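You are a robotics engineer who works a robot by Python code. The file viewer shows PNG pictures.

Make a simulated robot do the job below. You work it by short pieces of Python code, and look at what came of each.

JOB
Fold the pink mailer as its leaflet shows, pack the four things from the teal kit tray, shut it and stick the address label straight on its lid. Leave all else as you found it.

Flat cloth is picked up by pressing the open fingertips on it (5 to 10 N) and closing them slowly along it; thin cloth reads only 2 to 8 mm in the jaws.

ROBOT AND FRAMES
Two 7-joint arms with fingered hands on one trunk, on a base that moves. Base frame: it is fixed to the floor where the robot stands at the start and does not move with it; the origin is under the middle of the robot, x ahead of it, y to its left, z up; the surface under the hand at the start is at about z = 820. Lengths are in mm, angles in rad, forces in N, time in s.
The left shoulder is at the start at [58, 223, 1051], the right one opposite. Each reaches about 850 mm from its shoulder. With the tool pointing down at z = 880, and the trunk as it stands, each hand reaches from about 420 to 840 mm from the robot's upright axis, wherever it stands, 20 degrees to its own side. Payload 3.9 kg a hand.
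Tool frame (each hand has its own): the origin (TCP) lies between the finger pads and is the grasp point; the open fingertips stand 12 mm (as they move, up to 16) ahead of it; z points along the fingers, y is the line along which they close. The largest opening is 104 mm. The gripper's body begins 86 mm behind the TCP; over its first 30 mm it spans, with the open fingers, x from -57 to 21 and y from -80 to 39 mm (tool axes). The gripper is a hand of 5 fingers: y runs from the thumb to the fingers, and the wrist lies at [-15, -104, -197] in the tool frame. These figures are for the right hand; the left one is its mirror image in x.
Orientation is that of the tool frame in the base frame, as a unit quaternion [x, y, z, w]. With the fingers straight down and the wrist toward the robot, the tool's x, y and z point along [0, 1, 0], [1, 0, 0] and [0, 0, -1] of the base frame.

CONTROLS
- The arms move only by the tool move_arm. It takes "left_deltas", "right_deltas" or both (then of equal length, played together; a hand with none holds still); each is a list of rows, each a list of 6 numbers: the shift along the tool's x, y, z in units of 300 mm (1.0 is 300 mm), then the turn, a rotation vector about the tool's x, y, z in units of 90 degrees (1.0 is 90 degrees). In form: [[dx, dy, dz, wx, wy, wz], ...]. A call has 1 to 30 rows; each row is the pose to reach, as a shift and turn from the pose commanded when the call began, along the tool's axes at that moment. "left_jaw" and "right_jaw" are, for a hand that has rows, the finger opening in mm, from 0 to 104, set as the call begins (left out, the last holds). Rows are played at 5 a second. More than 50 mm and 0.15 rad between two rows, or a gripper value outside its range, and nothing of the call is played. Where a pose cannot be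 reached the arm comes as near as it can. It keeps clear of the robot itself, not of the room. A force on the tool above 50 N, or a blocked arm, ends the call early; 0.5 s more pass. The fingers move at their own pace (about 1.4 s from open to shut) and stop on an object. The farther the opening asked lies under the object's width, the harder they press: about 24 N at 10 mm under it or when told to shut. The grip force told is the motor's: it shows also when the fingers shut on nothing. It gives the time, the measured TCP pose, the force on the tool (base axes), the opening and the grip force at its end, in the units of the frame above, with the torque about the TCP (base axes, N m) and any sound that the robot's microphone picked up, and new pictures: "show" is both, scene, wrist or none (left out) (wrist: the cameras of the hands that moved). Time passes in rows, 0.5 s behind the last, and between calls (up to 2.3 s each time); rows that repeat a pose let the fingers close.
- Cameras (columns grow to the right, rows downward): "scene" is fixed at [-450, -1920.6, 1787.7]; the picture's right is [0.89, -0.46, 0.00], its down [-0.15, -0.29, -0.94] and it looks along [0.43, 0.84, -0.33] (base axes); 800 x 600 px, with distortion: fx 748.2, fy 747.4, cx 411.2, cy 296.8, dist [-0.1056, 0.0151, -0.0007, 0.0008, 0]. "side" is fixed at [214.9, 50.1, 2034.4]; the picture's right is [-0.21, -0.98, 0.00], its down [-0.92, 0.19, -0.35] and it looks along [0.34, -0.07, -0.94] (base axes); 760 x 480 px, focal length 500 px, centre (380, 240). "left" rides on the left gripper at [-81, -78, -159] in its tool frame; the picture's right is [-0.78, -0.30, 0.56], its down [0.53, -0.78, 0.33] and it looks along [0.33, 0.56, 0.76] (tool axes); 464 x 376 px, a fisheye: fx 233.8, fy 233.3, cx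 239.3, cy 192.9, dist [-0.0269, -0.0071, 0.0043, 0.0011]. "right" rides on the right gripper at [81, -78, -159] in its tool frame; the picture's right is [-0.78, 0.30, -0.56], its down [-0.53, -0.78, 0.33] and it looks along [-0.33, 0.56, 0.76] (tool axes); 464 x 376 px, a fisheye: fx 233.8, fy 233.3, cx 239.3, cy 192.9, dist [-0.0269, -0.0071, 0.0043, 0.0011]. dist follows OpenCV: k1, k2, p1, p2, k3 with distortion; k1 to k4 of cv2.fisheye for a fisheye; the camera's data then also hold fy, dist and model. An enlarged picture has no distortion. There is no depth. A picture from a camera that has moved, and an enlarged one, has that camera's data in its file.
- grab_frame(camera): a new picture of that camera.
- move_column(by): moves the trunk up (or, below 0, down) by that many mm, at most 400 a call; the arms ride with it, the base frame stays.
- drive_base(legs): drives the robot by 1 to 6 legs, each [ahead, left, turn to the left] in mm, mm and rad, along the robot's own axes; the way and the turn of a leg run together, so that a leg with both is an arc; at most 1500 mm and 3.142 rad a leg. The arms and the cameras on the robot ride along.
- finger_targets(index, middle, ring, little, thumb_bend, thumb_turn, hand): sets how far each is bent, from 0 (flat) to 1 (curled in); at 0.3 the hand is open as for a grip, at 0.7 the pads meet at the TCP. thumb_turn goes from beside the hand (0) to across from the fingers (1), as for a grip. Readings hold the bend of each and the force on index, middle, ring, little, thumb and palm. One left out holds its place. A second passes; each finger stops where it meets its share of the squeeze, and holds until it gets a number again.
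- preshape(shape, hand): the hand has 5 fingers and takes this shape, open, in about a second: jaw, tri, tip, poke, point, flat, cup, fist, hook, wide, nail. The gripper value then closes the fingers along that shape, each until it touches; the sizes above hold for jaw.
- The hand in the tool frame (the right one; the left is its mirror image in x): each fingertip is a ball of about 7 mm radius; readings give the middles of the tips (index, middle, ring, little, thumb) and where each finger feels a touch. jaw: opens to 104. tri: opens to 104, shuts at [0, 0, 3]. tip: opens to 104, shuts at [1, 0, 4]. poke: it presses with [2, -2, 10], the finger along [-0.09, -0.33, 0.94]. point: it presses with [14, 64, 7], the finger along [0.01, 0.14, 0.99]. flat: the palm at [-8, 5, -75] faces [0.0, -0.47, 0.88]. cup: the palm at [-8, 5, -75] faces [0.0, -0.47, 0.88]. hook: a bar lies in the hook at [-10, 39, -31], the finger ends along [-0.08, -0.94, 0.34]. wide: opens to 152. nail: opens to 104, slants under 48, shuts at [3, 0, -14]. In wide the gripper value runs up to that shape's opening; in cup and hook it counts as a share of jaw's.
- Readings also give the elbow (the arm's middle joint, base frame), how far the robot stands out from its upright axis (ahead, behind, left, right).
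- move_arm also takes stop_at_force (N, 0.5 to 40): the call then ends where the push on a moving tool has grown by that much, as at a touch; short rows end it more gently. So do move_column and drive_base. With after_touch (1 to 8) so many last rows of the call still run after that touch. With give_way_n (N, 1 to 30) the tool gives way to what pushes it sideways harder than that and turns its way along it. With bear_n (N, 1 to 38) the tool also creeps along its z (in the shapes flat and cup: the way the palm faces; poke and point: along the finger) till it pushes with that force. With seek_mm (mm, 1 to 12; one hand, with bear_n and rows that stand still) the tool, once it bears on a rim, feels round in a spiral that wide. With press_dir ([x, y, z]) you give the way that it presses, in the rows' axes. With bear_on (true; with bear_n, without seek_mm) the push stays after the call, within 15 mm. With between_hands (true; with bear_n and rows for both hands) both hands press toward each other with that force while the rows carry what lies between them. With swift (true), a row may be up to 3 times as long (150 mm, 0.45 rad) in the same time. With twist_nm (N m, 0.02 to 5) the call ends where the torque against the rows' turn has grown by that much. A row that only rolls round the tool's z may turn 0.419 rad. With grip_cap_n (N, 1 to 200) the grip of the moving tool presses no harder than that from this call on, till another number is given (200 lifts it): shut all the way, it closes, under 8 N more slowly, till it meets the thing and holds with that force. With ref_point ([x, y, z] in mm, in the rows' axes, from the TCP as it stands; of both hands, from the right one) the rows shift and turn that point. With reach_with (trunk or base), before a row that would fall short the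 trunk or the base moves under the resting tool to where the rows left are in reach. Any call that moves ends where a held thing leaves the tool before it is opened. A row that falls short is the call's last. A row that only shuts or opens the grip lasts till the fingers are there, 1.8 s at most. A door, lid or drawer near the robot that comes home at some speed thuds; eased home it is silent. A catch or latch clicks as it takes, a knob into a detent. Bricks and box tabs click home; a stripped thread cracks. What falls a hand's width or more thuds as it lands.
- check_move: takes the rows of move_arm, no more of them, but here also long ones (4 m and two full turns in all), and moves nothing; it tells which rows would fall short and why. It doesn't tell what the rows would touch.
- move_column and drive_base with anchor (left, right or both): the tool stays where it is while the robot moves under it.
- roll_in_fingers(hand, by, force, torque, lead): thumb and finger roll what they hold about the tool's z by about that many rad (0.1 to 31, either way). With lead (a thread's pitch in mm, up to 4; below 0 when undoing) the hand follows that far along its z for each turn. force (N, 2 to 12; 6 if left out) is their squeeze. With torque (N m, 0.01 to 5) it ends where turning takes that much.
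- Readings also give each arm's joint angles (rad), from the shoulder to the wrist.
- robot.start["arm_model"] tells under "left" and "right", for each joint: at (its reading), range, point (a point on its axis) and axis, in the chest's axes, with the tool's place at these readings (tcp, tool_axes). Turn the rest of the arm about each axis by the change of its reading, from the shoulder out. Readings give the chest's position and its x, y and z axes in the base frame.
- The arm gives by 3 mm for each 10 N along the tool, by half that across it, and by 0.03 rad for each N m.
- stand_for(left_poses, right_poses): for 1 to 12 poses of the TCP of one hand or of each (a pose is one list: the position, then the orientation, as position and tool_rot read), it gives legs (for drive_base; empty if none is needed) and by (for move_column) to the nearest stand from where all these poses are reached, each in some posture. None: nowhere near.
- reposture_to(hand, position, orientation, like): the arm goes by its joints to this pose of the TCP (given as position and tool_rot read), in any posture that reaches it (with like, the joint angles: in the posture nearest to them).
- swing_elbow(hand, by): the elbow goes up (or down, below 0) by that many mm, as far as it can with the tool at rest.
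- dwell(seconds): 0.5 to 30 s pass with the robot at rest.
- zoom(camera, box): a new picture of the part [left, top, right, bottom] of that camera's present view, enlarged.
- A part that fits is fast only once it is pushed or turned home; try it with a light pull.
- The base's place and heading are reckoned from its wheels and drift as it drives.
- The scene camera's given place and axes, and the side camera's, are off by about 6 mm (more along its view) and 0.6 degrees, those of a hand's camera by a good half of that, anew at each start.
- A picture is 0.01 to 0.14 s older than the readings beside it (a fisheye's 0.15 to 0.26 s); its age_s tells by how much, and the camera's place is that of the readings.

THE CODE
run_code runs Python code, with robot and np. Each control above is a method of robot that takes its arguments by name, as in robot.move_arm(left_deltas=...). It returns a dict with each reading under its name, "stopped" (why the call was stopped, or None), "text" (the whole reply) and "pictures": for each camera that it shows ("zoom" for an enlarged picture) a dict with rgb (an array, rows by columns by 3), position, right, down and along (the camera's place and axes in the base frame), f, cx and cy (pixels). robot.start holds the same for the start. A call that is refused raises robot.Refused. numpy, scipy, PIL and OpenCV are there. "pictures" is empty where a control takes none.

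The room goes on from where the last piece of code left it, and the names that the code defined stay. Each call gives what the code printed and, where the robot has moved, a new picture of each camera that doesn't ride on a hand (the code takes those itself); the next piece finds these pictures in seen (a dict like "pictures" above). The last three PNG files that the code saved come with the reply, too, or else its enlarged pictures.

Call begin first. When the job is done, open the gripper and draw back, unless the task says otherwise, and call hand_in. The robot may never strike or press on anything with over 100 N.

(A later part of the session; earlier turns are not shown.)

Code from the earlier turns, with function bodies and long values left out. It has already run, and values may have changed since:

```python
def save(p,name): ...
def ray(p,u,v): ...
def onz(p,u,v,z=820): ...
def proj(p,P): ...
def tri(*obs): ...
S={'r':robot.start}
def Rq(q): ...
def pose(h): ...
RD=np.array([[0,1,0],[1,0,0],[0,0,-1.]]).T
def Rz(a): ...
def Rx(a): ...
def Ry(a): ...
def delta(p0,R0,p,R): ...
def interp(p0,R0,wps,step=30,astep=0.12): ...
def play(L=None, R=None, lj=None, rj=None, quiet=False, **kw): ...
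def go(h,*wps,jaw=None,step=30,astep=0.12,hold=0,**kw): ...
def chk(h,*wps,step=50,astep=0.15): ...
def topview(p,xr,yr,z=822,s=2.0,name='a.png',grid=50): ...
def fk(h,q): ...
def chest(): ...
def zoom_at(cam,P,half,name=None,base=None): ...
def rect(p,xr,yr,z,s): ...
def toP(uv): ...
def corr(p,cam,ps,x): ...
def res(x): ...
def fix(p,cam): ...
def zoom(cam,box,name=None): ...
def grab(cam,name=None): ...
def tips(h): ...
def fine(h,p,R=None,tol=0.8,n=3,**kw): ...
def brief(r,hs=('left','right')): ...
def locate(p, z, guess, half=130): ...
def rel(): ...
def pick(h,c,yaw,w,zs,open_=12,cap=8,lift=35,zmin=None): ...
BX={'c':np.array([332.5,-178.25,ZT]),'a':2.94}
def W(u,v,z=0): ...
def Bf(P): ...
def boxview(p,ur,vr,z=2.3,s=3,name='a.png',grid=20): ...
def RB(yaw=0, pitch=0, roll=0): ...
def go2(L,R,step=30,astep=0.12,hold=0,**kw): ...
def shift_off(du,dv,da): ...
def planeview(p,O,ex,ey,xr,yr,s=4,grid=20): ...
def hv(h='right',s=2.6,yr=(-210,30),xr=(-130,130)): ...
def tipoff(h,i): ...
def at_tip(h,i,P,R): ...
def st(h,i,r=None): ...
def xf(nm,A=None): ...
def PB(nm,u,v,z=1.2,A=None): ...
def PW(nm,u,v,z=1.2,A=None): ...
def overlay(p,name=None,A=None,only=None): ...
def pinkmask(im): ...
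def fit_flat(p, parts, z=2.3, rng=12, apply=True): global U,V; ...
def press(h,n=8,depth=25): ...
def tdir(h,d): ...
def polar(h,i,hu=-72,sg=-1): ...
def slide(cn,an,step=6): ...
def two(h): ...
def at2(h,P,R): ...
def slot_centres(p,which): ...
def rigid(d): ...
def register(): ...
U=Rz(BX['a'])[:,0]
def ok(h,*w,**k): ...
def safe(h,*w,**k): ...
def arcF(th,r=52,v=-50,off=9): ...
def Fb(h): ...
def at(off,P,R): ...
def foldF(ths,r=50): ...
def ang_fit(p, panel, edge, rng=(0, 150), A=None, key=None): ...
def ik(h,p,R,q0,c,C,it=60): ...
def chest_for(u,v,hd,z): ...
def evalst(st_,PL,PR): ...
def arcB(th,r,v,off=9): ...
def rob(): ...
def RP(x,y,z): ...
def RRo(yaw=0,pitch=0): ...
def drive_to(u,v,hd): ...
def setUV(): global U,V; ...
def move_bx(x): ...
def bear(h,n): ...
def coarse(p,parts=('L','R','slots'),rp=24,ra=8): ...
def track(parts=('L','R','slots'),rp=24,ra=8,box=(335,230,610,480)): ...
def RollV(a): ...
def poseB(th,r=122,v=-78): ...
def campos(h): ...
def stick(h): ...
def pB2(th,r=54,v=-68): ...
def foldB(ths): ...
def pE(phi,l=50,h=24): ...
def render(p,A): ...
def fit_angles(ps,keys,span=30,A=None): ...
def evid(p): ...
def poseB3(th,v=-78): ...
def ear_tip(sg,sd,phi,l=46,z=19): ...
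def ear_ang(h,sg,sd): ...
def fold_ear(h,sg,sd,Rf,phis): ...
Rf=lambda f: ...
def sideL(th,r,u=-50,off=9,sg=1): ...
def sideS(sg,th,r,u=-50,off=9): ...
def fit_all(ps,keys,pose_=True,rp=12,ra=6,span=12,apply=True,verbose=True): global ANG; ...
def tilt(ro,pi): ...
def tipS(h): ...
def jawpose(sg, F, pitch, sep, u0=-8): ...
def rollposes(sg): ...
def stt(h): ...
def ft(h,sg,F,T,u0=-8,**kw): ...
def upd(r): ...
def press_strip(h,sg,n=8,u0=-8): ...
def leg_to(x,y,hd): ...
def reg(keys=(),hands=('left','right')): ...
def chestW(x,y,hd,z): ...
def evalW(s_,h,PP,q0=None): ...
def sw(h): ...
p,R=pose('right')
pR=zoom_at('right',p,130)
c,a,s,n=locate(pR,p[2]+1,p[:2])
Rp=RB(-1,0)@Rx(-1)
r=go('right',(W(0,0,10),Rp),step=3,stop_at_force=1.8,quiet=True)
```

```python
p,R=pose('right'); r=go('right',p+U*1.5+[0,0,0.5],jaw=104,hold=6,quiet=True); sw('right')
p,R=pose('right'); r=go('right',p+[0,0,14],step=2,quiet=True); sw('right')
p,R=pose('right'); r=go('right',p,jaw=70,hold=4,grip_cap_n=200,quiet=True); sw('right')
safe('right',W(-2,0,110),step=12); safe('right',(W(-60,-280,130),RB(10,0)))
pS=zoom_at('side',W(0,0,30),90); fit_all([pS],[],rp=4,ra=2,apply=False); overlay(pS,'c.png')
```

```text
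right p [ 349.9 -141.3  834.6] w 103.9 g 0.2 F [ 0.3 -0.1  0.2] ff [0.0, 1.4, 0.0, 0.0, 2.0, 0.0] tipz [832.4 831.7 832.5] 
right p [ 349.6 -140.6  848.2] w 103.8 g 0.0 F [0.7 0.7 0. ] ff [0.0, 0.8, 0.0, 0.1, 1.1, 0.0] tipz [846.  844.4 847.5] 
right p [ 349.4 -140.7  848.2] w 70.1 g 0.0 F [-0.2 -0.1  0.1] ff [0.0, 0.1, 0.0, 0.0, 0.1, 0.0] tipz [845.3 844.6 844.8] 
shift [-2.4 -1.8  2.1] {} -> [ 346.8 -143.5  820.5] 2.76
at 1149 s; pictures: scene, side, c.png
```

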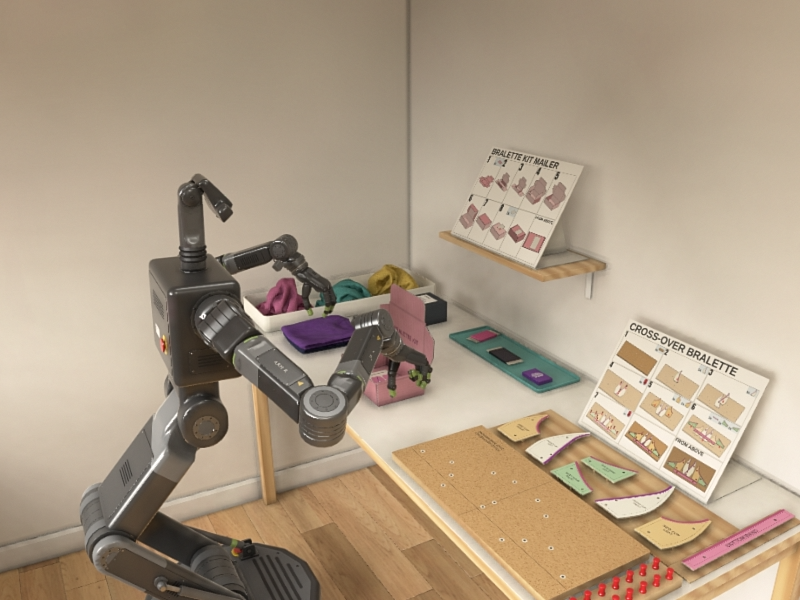

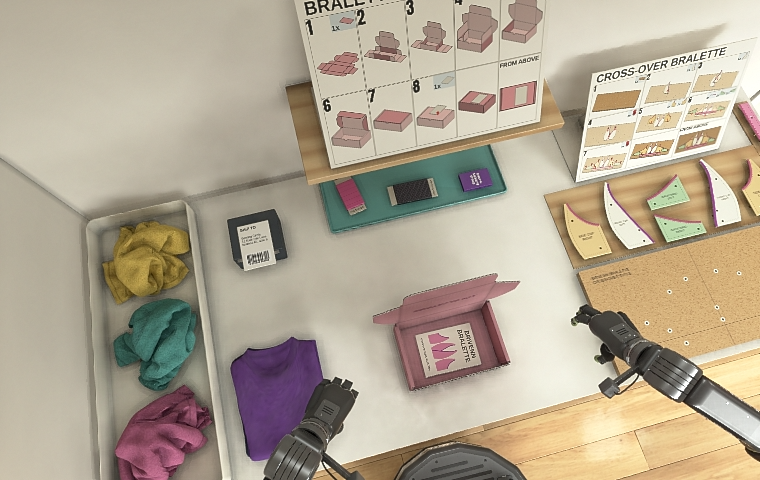

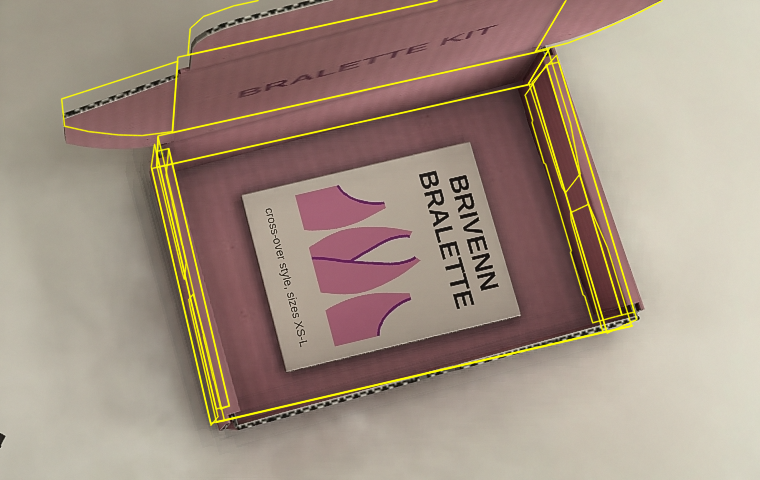

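```python
fit_all([zoom_at('side',W(0,0,60),130)],[],rp=4,ra=2)
def to_trayR():
    safe('left',(RP(380,330,1040),RRo(-20,0)),(RP(340,350,1080),RRo(-10,0)))
    safe('right',(RP(400,-420,1010),RRo(-10,0)))
    leg_to(-60,-230,20); leg_to(3,-258,29)
    r=upd(robot.move_column(by=-60)); print(r['chest position'],r['stopped'])
to_trayR()
Rb=Rz(2)@RD@Rx(-1)
safe('right',(np.array([660,-400,930]),Rb),(np.array([750,-300,895]),Rb),jaw=74); print(S['r']['right_elbow'])
safe('right',(np.array([762,-220,885]),Rb)); print(S['r']['right_elbow'])
pR=zoom_at('right',[765,-147,832],110); topview(pR,(700,830),(-240,-60),z=834,s=4,name='a.png',grid=10)
```

```text
shift [-3.1 -1.3  1.6] {} -> [ 346.  -143.   820.5] 2.32
robot [ -59.1   -229.6      0.352] None
robot [   3.5   -258.8      0.507] None
[0.8, -259.2, 1108.1] None
[439.4, -515.1, 983.1]
[448.6, -444.4, 989.0]
at 1160 s; pictures: scene, side, a.png
```

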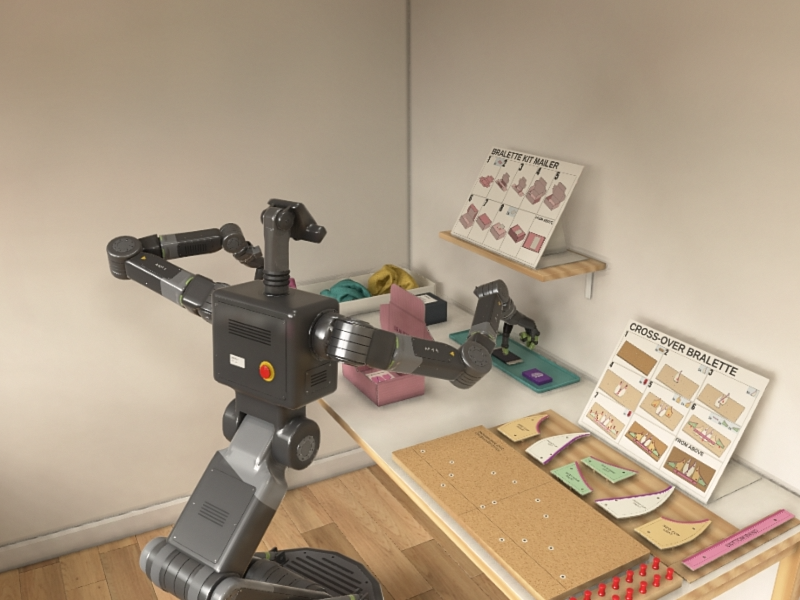

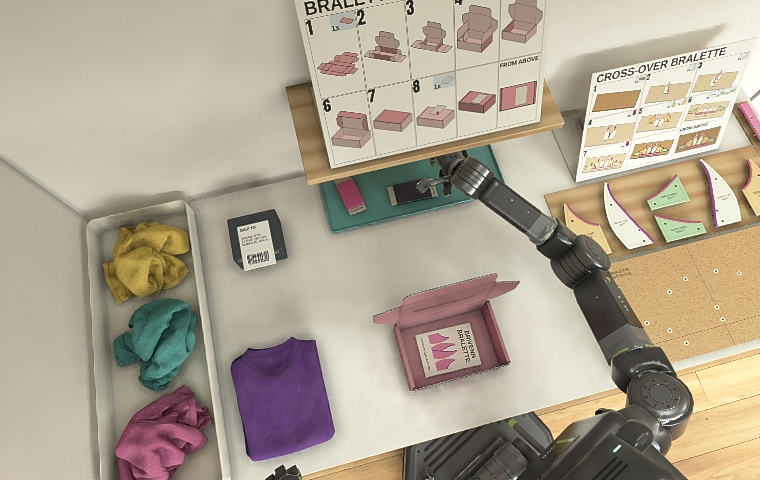

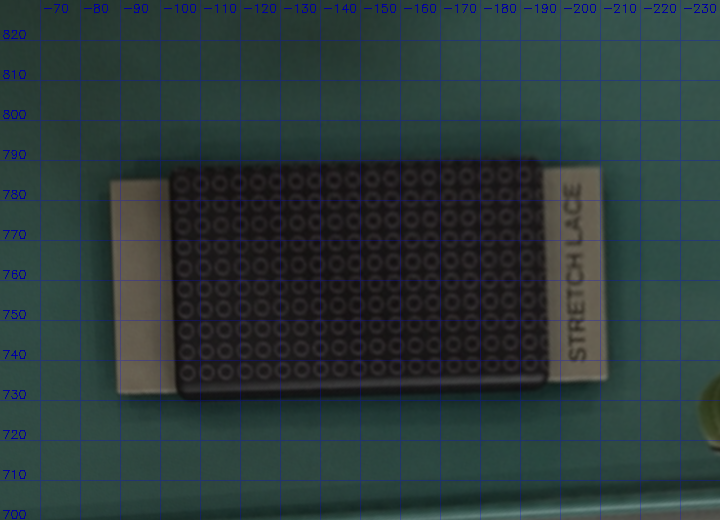

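```python
safe('right',(np.array([763,-150,865]),Rb),step=15); print(S['r']['right_elbow'])
p=zoom_at('side',[470,-280,950],110,'a.png')
r=pick('right',(763,-150),1.8,57,824.5,open_=14,cap=8,lift=25); sw('right')
zoom_at('right',pose('right')[0],110,'b.png'); zoom_at('scene',pose('right')[0],70,'c.png')
```

```text
[452.0, -385.0, 989.5]
right fine err [-1.4 -0.1 -0.4]
down [ 764.1 -148.2  838.6] True [834.864 835.256 835.479]
right p [ 764.1 -148.4  838.9] q [0.694 0.72  0.002 0.005] F [-0.1 -0.1  0.9] w 52.7 g 8.0 ff [3.7, 3.8, 0.0, 0.0, 8.5, 0.0]
[835.194 835.066 835.849]
right p [ 764.  -150.3  862.9] q [0.694 0.72  0.002 0.005] F [ 0.2  0.5 -0.5] w 52.7 g 8.2 ff [3.7, 3.9, 0.1, 0.0, 7.5, 0.0]
right p [ 764.  -150.3  862.9] w 52.7 g 8.2 F [ 0.2  0.5 -0.5] ff [3.7, 3.9, 0.1, 0.0, 7.5, 0.0] tipz [859.2 859.1 859.8]
at 1171 s; pictures: scene, side, a.png, b.png, c.png
```

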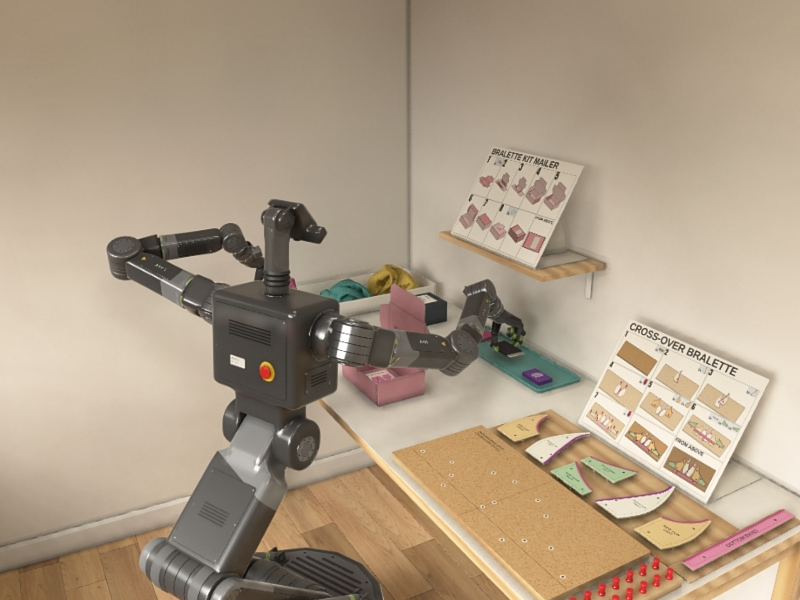

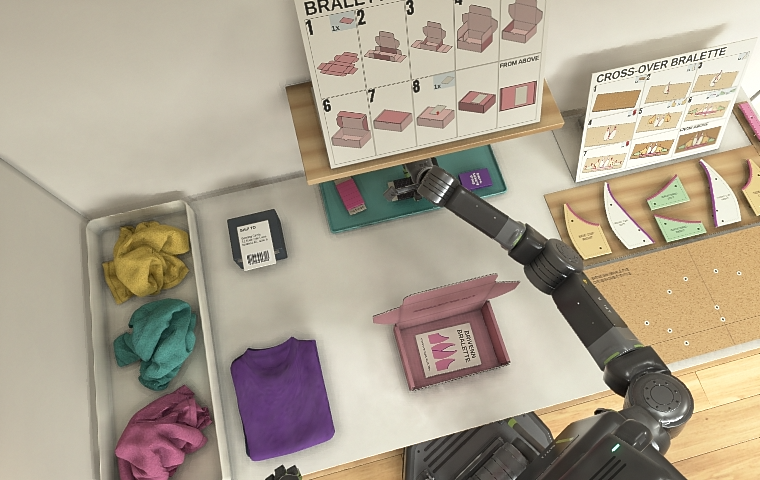

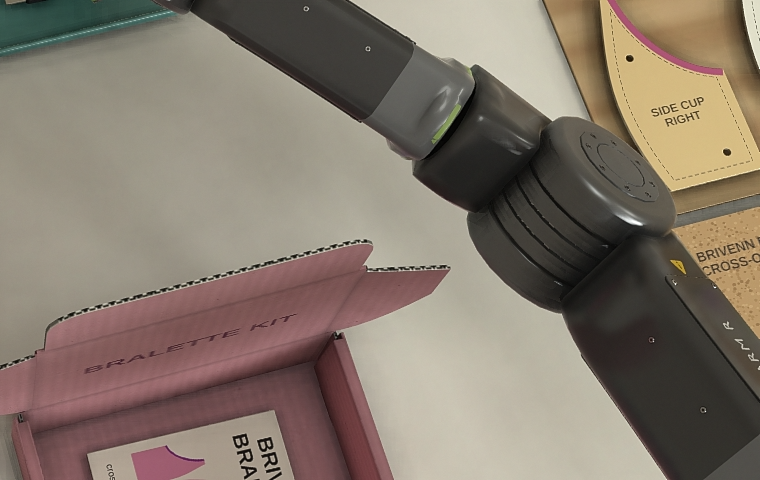

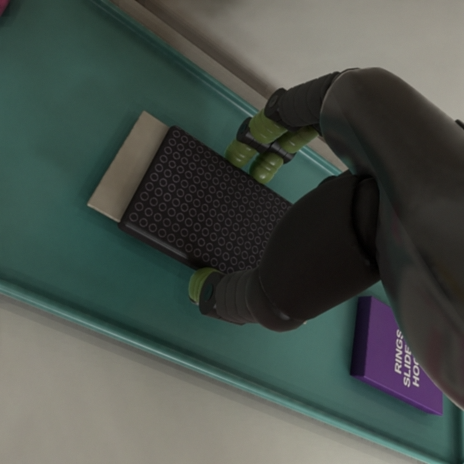

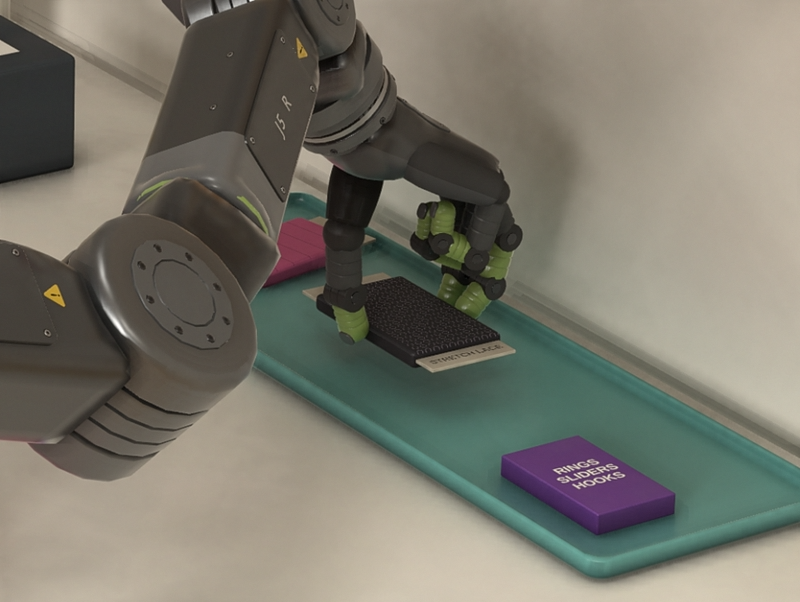

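```python
def from_trayR():
    p,R=pose('right'); Rr=RD@Rx(-0.8)
    safe('right',np.array([p[0]-5,p[1],882]),np.array([735,-330,885]),np.array([660,-400,885]),step=14)
    safe('right',(np.array([560,-425,885]),Rz(15)@Rr),(np.array([530,-425,885]),Rz(24)@Rr),step=14,astep=0.06); sw('right')
    r=upd(robot.move_column(by=60,anchor='right')); print(r['stopped'])
    leg_to(-90,-225,22); leg_to(-150,-160,2.3); sw('right')
from_trayR()
Rp=RB(0,0)@Rx(-0.8); Rq90=RB(90,0)@Rx(-0.8)
safe('left',(W(-90,260,150),RB(-40,0)))
safe('right',(W(-60,-290,105),Rp),(W(-40,-210,105),RB(60,0)@Rx(-0.8)),step=16,astep=0.08); sw('right')
ps=reg(['B','lid'])
safe('right',(W(-8,-100,105),Rq90),(W(0,-38,100),Rq90),step=12,astep=0.08); sw('right')
p,R=pose('right'); pR=zoom_at('right',p,130); boxview(pR,(-85,85),(-120,60),z=Bf(p)[2]-8.5,s=4,name='a.png',grid=10); print(Bf(p))
overlay(zoom_at('side',W(0,0,50),100),'c.png')
```

```text
right p [ 529.3 -424.9  883.7] w 52.4 g 8.1 F [ 0.1 -0.1 -0.6] ff [3.7, 3.9, 0.0, 0.0, 7.7, 0.0] tipz [880.3 880.5 880.3] 
None
robot [ -91.9   -222.9      0.382] None
robot [-151.7   -162.2      0.044] None
right p [ 245.4 -544.3  883.8] w 52.4 g 7.9 F [1.1 0.5 0.1] ff [4.0, 3.6, 0.0, 0.0, 7.6, 0.1] tipz [880.3 880.6 880.4] 
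right p [ 314.3 -354.7  926.1] w 52.4 g 8.0 F [-0.9 -0.1  0.2] ff [4.0, 3.6, 0.0, 0.0, 7.4, 0.0] tipz [922.8 923.1 922.2] 
shift [0. 0. 0.] {} -> [ 346.  -143.   820.5] 2.32
shift [ 0.  -0.8  1.2] {} -> [ 346.1 -143.8  820.5] 3.54
shift [1.2 0.3 0.1] {'B': 86.2, 'lid': 1.0} -> [ 347.3 -143.4  820.5] 3.63
right p [ 351.  -180.9  920.8] w 52.4 g 8.0 F [0.1 0.4 0.1] ff [4.0, 3.7, 0.1, 0.0, 7.8, 0.1] tipz [917.3 917.6 917.5] 
[  1.364 -37.62  100.3  ]
at 1197 s; pictures: scene, side, a.png, c.png
```

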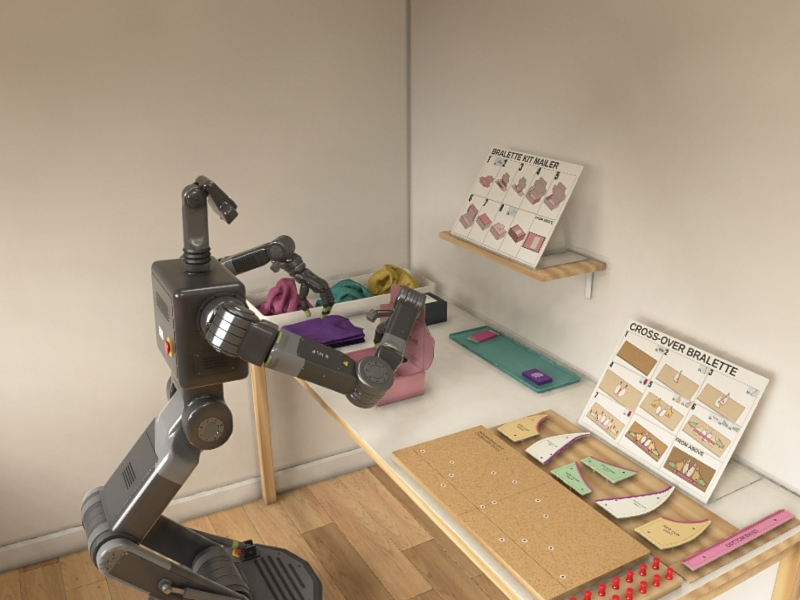

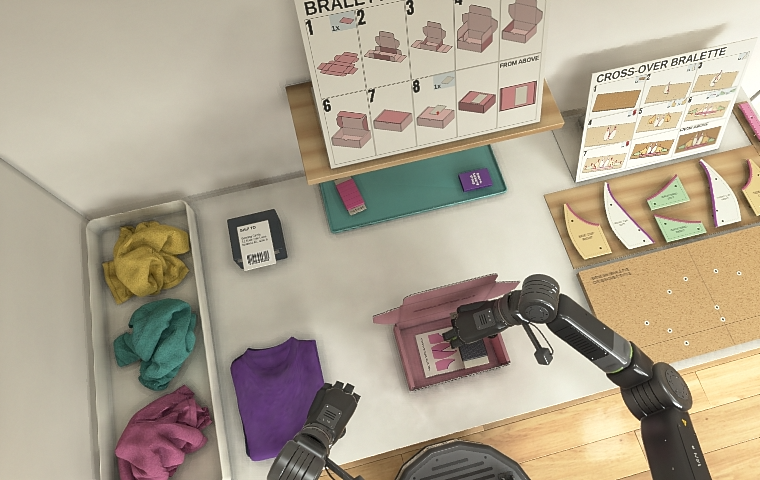

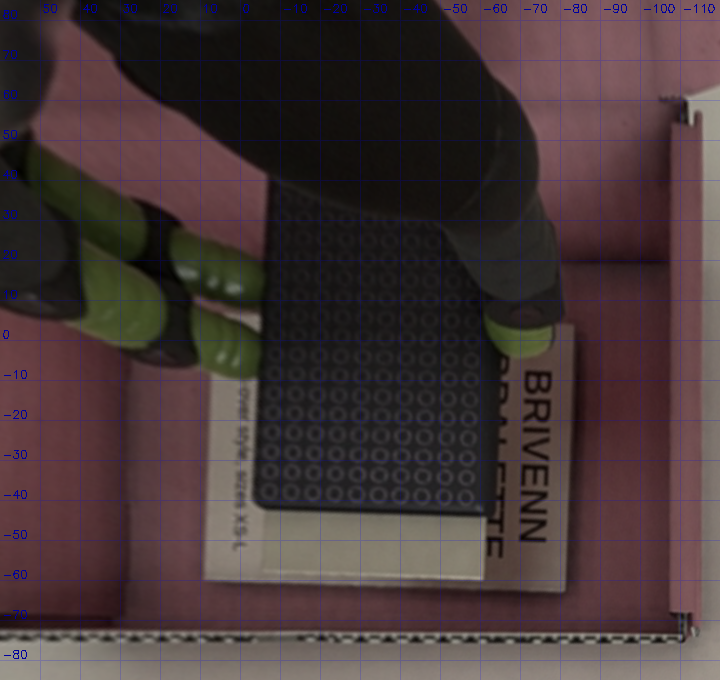

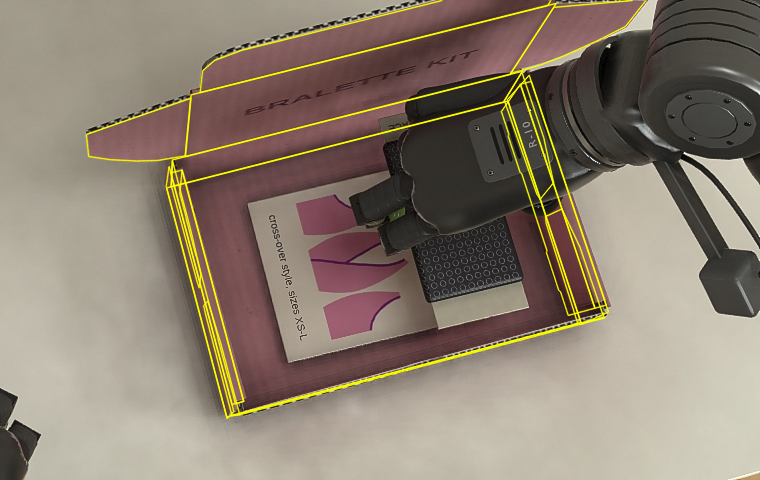

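```python
Rq90=RB(92,0)@Rx(-0.8)
fine('right',W(1.5,-38,88),Rq90)
r=go('right',(W(1.5,-38,19),Rq90),step=3,stop_at_force=1.8,quiet=True); sw('right'); print(Bf(pose('right')[0]))
p,R=pose('right'); r=go('right',p+[0,0,0.5],jaw=68,hold=5,quiet=True); sw('right')
p,R=pose('right'); r=go('right',p+[0,0,25],step=5,grip_cap_n=200,quiet=True); sw('right')
safe('right',W(-3,-38,110),step=14); safe('right',(W(-30,-180,125),RB(60,0)),(W(-60,-280,130),RB(10,0)))
pS=zoom_at('side',W(0,0,30),90); fit_all([pS],[],rp=4,ra=2,apply=False); overlay(pS,'c.png')
```

```text
right fine err [0.8 1.  1.3]
right p [ 350.4 -182.3  841.9] w 52.7 g 7.9 F [0.5 0.5 0.9] ff [3.3, 4.7, 0.0, 0.1, 7.9, 0.0] tipz [839.  839.  838.3] stopped in row 24 (right hand): the forc
[  0.676 -38.979  21.4  ]
right p [ 350.6 -182.4  841.7] w 69.2 g 0.0 F [-0.  -0.2  0.3] ff [0.0, 0.0, 0.0, 0.0, 0.1, 0.0] tipz [838.  837.3 838. ] 
right p [ 352.1 -182.5  867.6] w 69.2 g 0.1 F [0.2 0.1 1.2] ff [0.0, 0.0, 0.1, 0.0, 0.0, 0.0] tipz [863.9 863.2 863.9] 
shift [ 0.6 -0.9  0.4] {} -> [ 347.9 -144.3  820.5] 4.05
at 1213 s; pictures: scene, side, c.png
```

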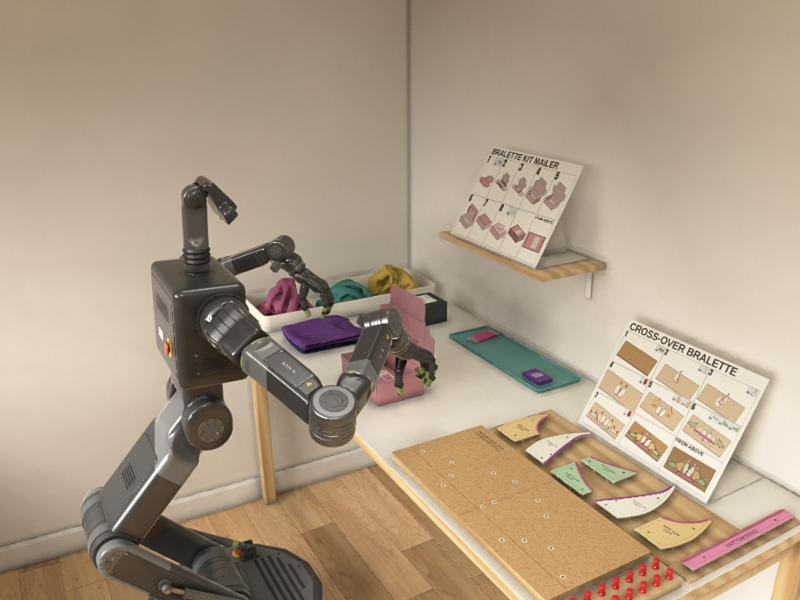

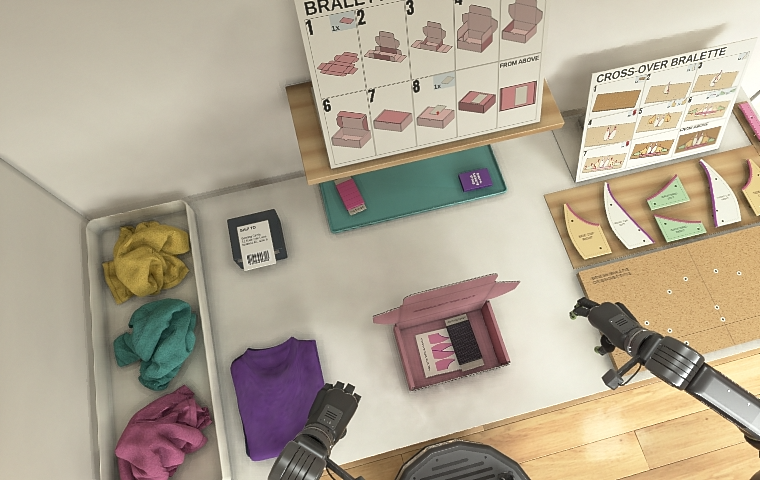

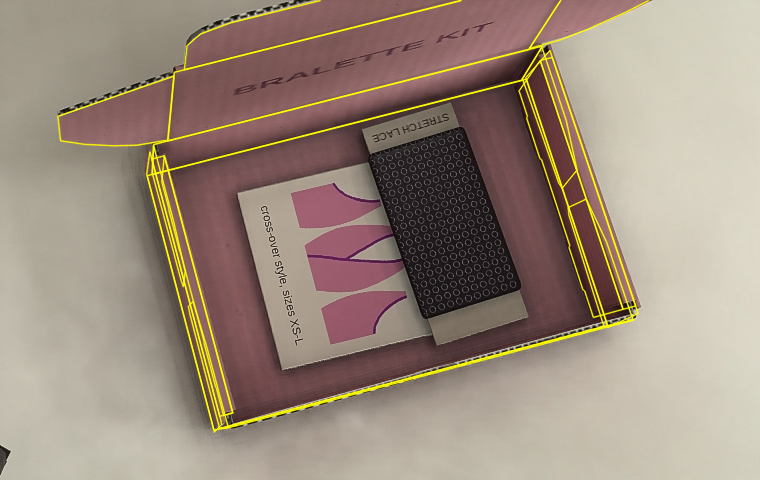

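```python
safe('right',(RP(380,-330,1040),RRo(15,0)),(RP(340,-350,1080),RRo(10,0)))
safe('left',(RP(400,430,1020),RRo(0,0))); upd(robot.preshape(shape='tri',hand='left'))
leg_to(-60,-70,-22); leg_to(3,-32,-33)
r=upd(robot.move_column(by=-70)); print(r['chest position'],r['stopped'],pose('left')[0],r['left_elbow'],pose('right')[0])
Rk=Rz(-75.5)@RD@Rx(-0.8)
safe('left',(np.array([660,100,920]),Rz(-55)@RD),(np.array([745,60,890]),Rk),jaw=64); print(S['r']['left_elbow'])
pL=zoom_at('left',[785,16,832],110); topview(pL,(710,860),(-50,80),z=834,s=4,name='a.png',grid=10)
chk('left',(np.array([785,16,860]),Rk),(np.array([785,16,836]),Rk))
```

```text
robot [-57.2   -67.2    -0.395] None
robot [  1.2   -38.     -0.571] None
[6.9, -34.3, 1095.9] None [567.7 114.9 948.6] [295.5, 410.5, 1191.7] [  98.2 -510.  1012.7]
[456.7, 248.4, 1002.1]
3 rows: every row is in reach
left fingertips at the last pose, as now bent (base frame): [[787.0, -23.0, 835.0], [804.0, -18.0, 835.0], [808.0, 31.0, 894.0], [819.0, 35.0, 899.0], [776.0, 56.0, 835.0]]
at 1226 s; pictures: scene, side, a.png
```

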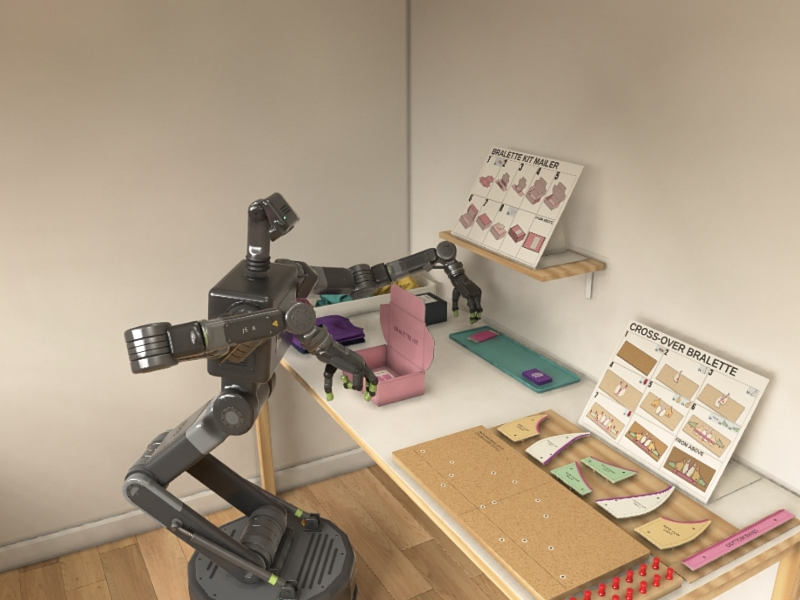

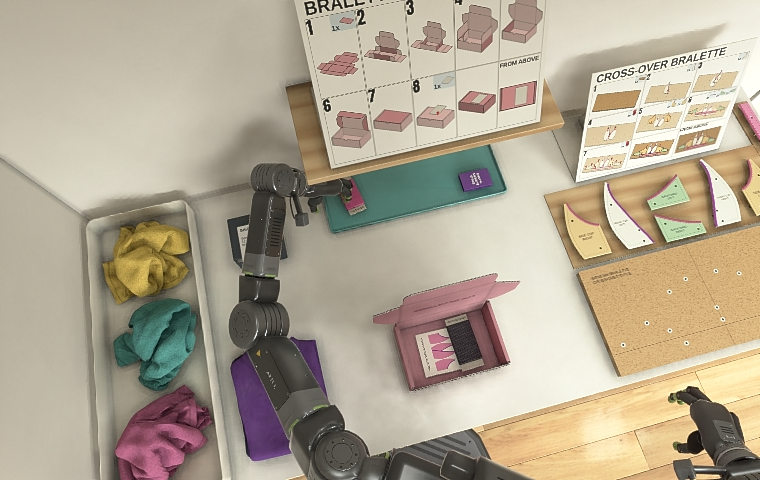

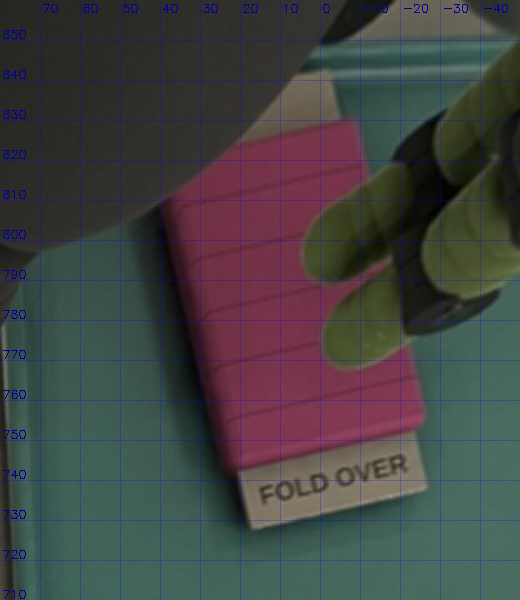

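```python
Rk=Rz(-77)@RD@Rx(-0.8)
safe('left',(np.array([786,8,862]),Rk),step=15)
pL=zoom_at('left',[786,8,832],110); topview(pL,(710,860),(-50,80),z=834,s=4,name='a.png',grid=10)
r=pick('left',(786,7.5),-77,50,824.5,open_=16,cap=8,lift=25); sw('left')
zoom_at('left',pose('left')[0],110,'b.png'); zoom_at('scene',pose('left')[0],70,'c.png')
```

```text
left fine err [-0.7 -0.2 -1.7]
down [785.7   7.6 837. ] True [833.117 833.448 833.352]
left p [785.7   7.5 837.3] q [0.994 0.113 0.002 0.009] F [-0.  -0.   1.1] w 43.9 g 8.2 ff [4.0, 3.8, 0.0, 0.1, 9.0, 0.0]
[833.702 833.831 834.211]
left p [785.6   7.6 862.7] q [0.993 0.114 0.003 0.009] F [-0.2 -0.2 -0.2] w 44.0 g 8.1 ff [3.9, 3.8, 0.0, 0.0, 7.6, 0.0]
left p [785.6   7.6 862.7] w 44.0 g 8.1 F [-0.2 -0.2 -0.2] ff [3.9, 3.8, 0.0, 0.0, 7.6, 0.0] tipz [859.1 859.3 859. ]
at 1236 s; pictures: scene, side, a.png, b.png, c.png
```

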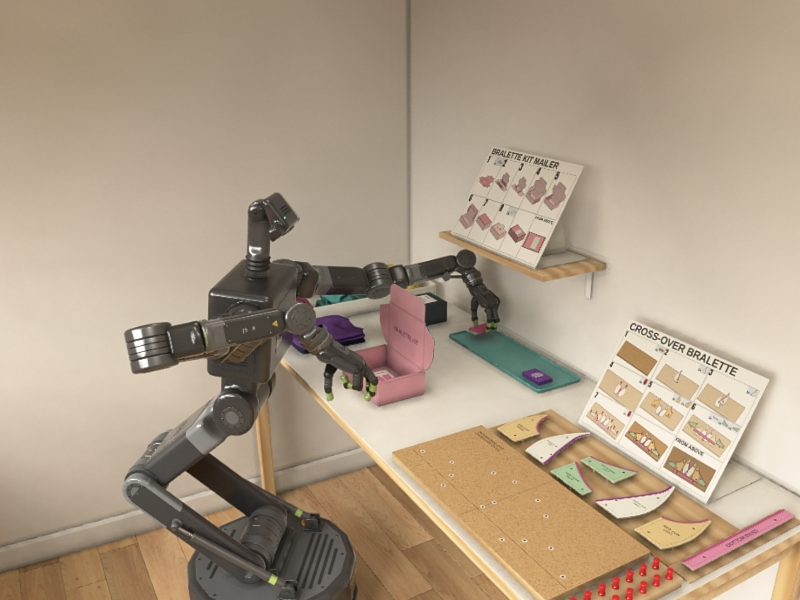

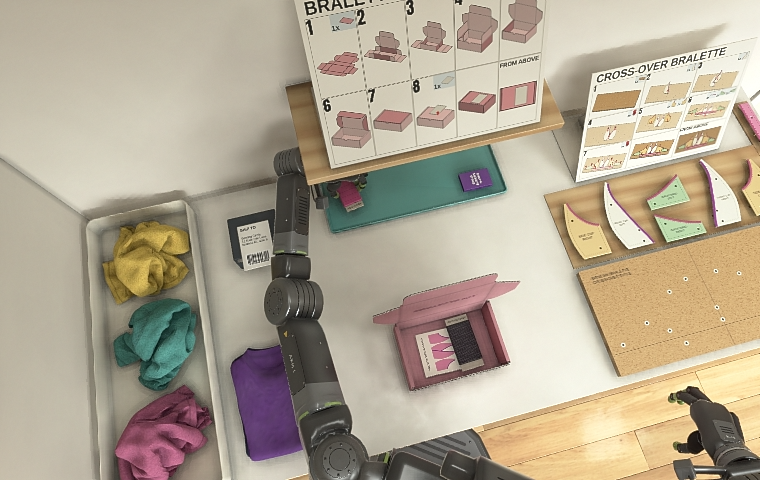

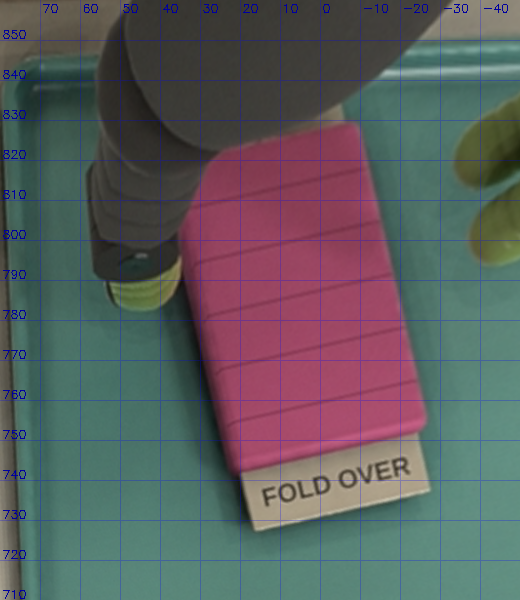

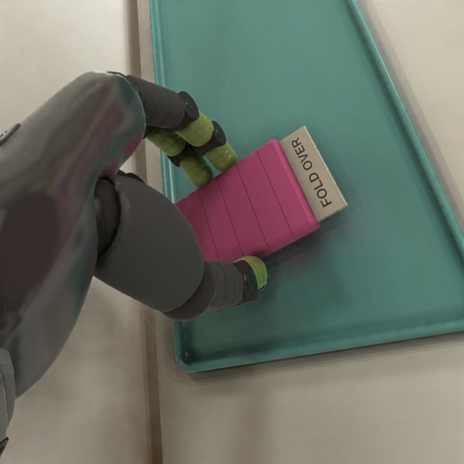

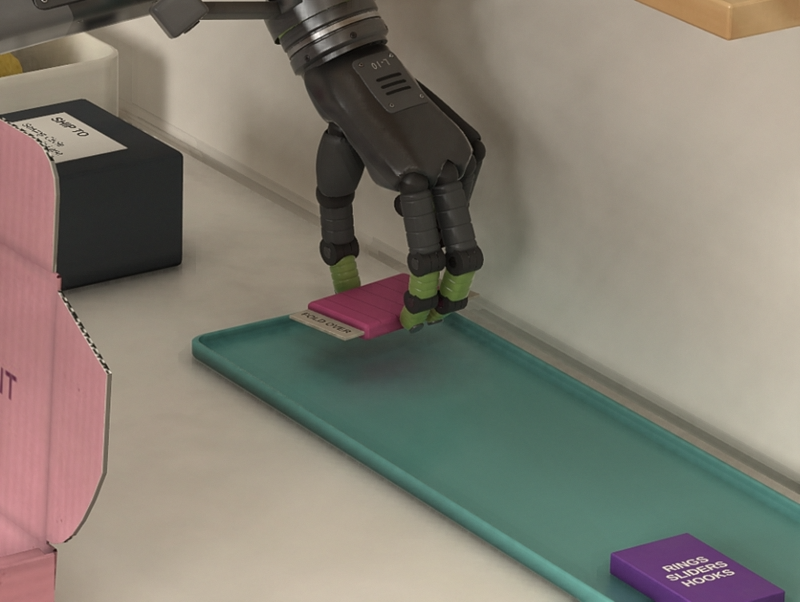

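```python
p,R=pose('left'); Rr=RD@Rx(-0.8)
safe('left',np.array([770,15,882]),(np.array([670,70,895]),Rz(-65)@Rr),(np.array([545,140,920]),Rz(-55)@Rr),step=14,astep=0.06); sw('left')
r=upd(robot.move_column(by=70,anchor='left')); print(r['stopped'])
leg_to(-90,-70,-22); print(pose('left')[0],pose('right')[0]); leg_to(-150,-170,3.5); sw('left')
safe('right',(W(-90,-260,150),RB(40,0)))
safe('left',(W(-50,240,110),RB(-60,0)@Rx(-0.8)),step=16,astep=0.08); sw('left')
ps=reg(['B','lid'])
Rm90=RB(-90,0)@Rx(-0.8)
safe('left',(W(-8,110,105),Rm90),(W(0,45,100),Rm90),step=12,astep=0.08); sw('left')
p,R=pose('left'); pL=zoom_at('left',p,130); boxview(pL,(-85,85),(-60,120),z=Bf(p)[2]-7,s=4,name='a.png',grid=10); print(Bf(p))
overlay(zoom_at('side',W(0,0,50),100),'c.png')
```

```text
left p [545.2 140.2 919.9] w 44.0 g 7.8 F [0.1 1.  0.2] ff [3.7, 3.6, 0.1, 0.0, 7.5, 0.0] tipz [916.2 916.2 915.8] 
None
robot [-88.5   -65.9    -0.383] None
[412.  204.  921.2] [  93.8 -516.7 1081.4]
robot [-151.5   -167.5      0.072] None
left p [180.2 292.2 920.5] w 43.3 g 8.1 F [0.8 0.3 0.5] ff [3.3, 4.1, 0.0, 0.0, 7.6, 0.0] tipz [916.8 916.9 916.2] 
left p [281.8  92.4 930.6] w 44.8 g 8.4 F [ 0.  -0.7 -0.6] ff [4.0, 4.1, 0.1, 0.0, 7.9, 0.0] tipz [927.4 926.8 927.5] 
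shift [ 0.4 -0.3  0.2] {} -> [ 347.7 -143.7  820.5] 3.8
shift [-1.5  2.1 -0.7] {} -> [ 346.  -141.7  820.5] 3.14
shift [-0.2  0.2 -0.1] {'B': 86.2, 'lid': 1.0} -> [ 345.8 -141.5  820.5] 3.03
left p [342.5 -96.3 922. ] w 44.8 g 8.2 F [ 0.7  0.1 -0.9] ff [3.2, 4.2, 0.1, 0.0, 7.5, 0.0] tipz [918.9 918.3 918.3] 
[ -0.896  45.324 101.5  ]
at 1258 s; pictures: scene, side, a.png, c.png
```

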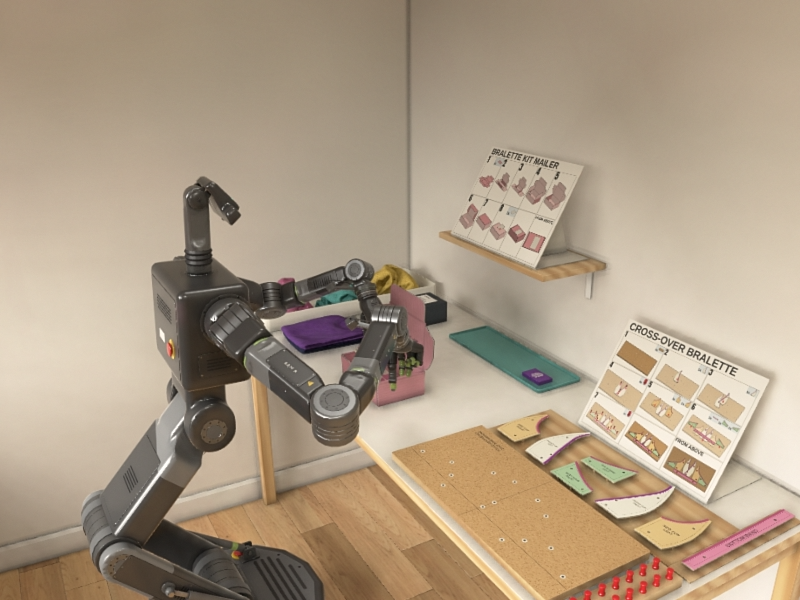

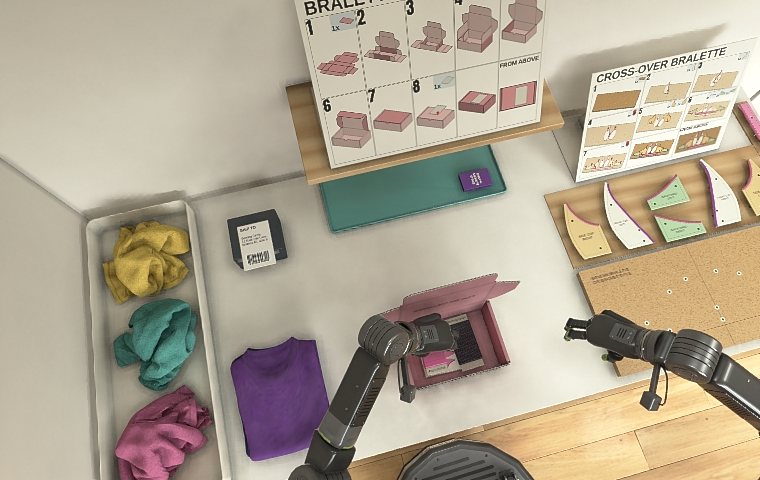

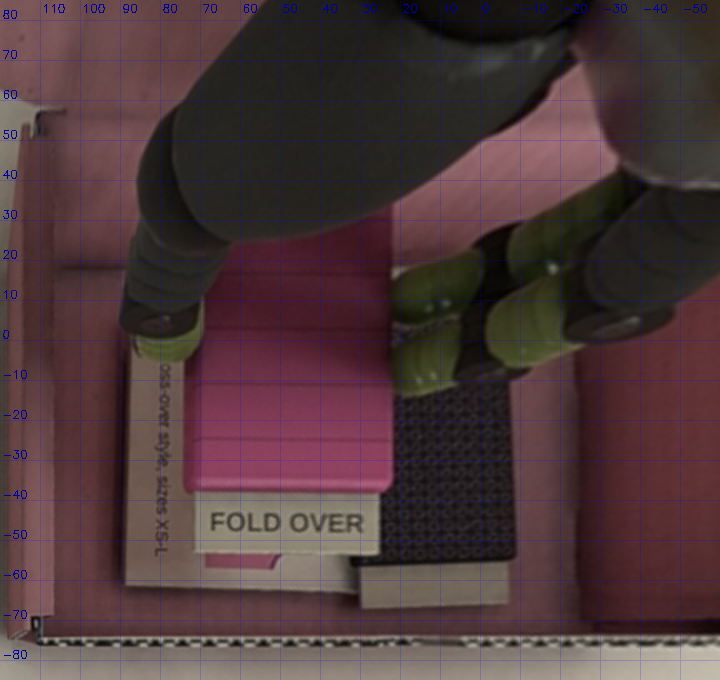

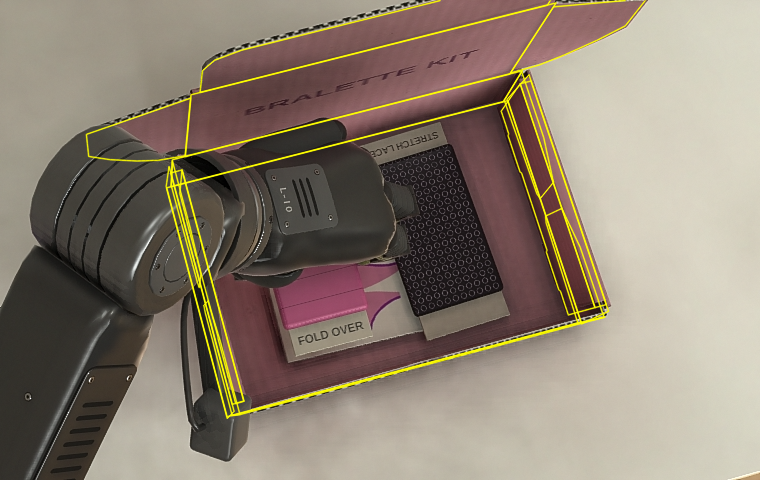

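```python
fine('left',W(-2,42,88),Rm90)
r=go('left',(W(-2,42,18),Rm90),step=3,stop_at_force=1.8,quiet=True); sw('left'); print(Bf(pose('left')[0]))
p,R=pose('left'); r=go('left',p+[0,0,0.5],jaw=57,hold=5,quiet=True); sw('left')
p,R=pose('left'); r=go('left',p+[0,0,25],step=5,grip_cap_n=200,quiet=True); sw('left')
safe('left',W(-5,42,110),step=14); safe('left',(W(-30,180,125),RB(-60,0)),(W(-90,260,150),RB(-40,0)))
pS=zoom_at('side',W(0,0,30),90); fit_all([pS],[],rp=4,ra=2,apply=False); overlay(pS,'c.png')
to_trayR()
Rb=Rz(2)@RD@Rx(-1)
safe('right',(np.array([660,-400,930]),Rb),(np.array([745,-365,885]),Rb),jaw=64)
pR=zoom_at('right',[765,-320,832],110); topview(pR,(700,830),(-390,-250),z=835,s=4,name='a.png',grid=10)
```

```text
left fine err [-0.5 -0.3 -0.4]
left p [343.3 -99.7 841.5] w 45.0 g 8.1 F [-1.   0.4  0.8] ff [3.7, 4.2, 0.0, 0.1, 7.8, 0.1] tipz [838.5 838.8 837.3] stopped in row 24 (left hand): the force
[-0.277 41.886 21.   ]
left p [343.4 -99.5 841.6] w 56.6 g 0.1 F [-0.3 -0.1  0.1] ff [0.0, 0.0, 0.0, 0.0, 0.0, 0.0] tipz [838.8 838.7 838. ] 
left p [ 343.6 -100.2  867.5] w 56.6 g 0.0 F [-0.4  0.4 -0.2] ff [0.1, 0.0, 0.1, 0.0, 0.1, 0.0] tipz [864.7 864.6 863.9] 
shift [ 0.2 -0.5  0.3] {} -> [ 346.  -142.   820.5] 3.33
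robot [ -61.5   -235.4      0.358] None
robot [   6.6   -255.4      0.503] None
[8.6, -255.0, 1101.0] None
at 1284 s; pictures: scene, side, c.png, a.png
```

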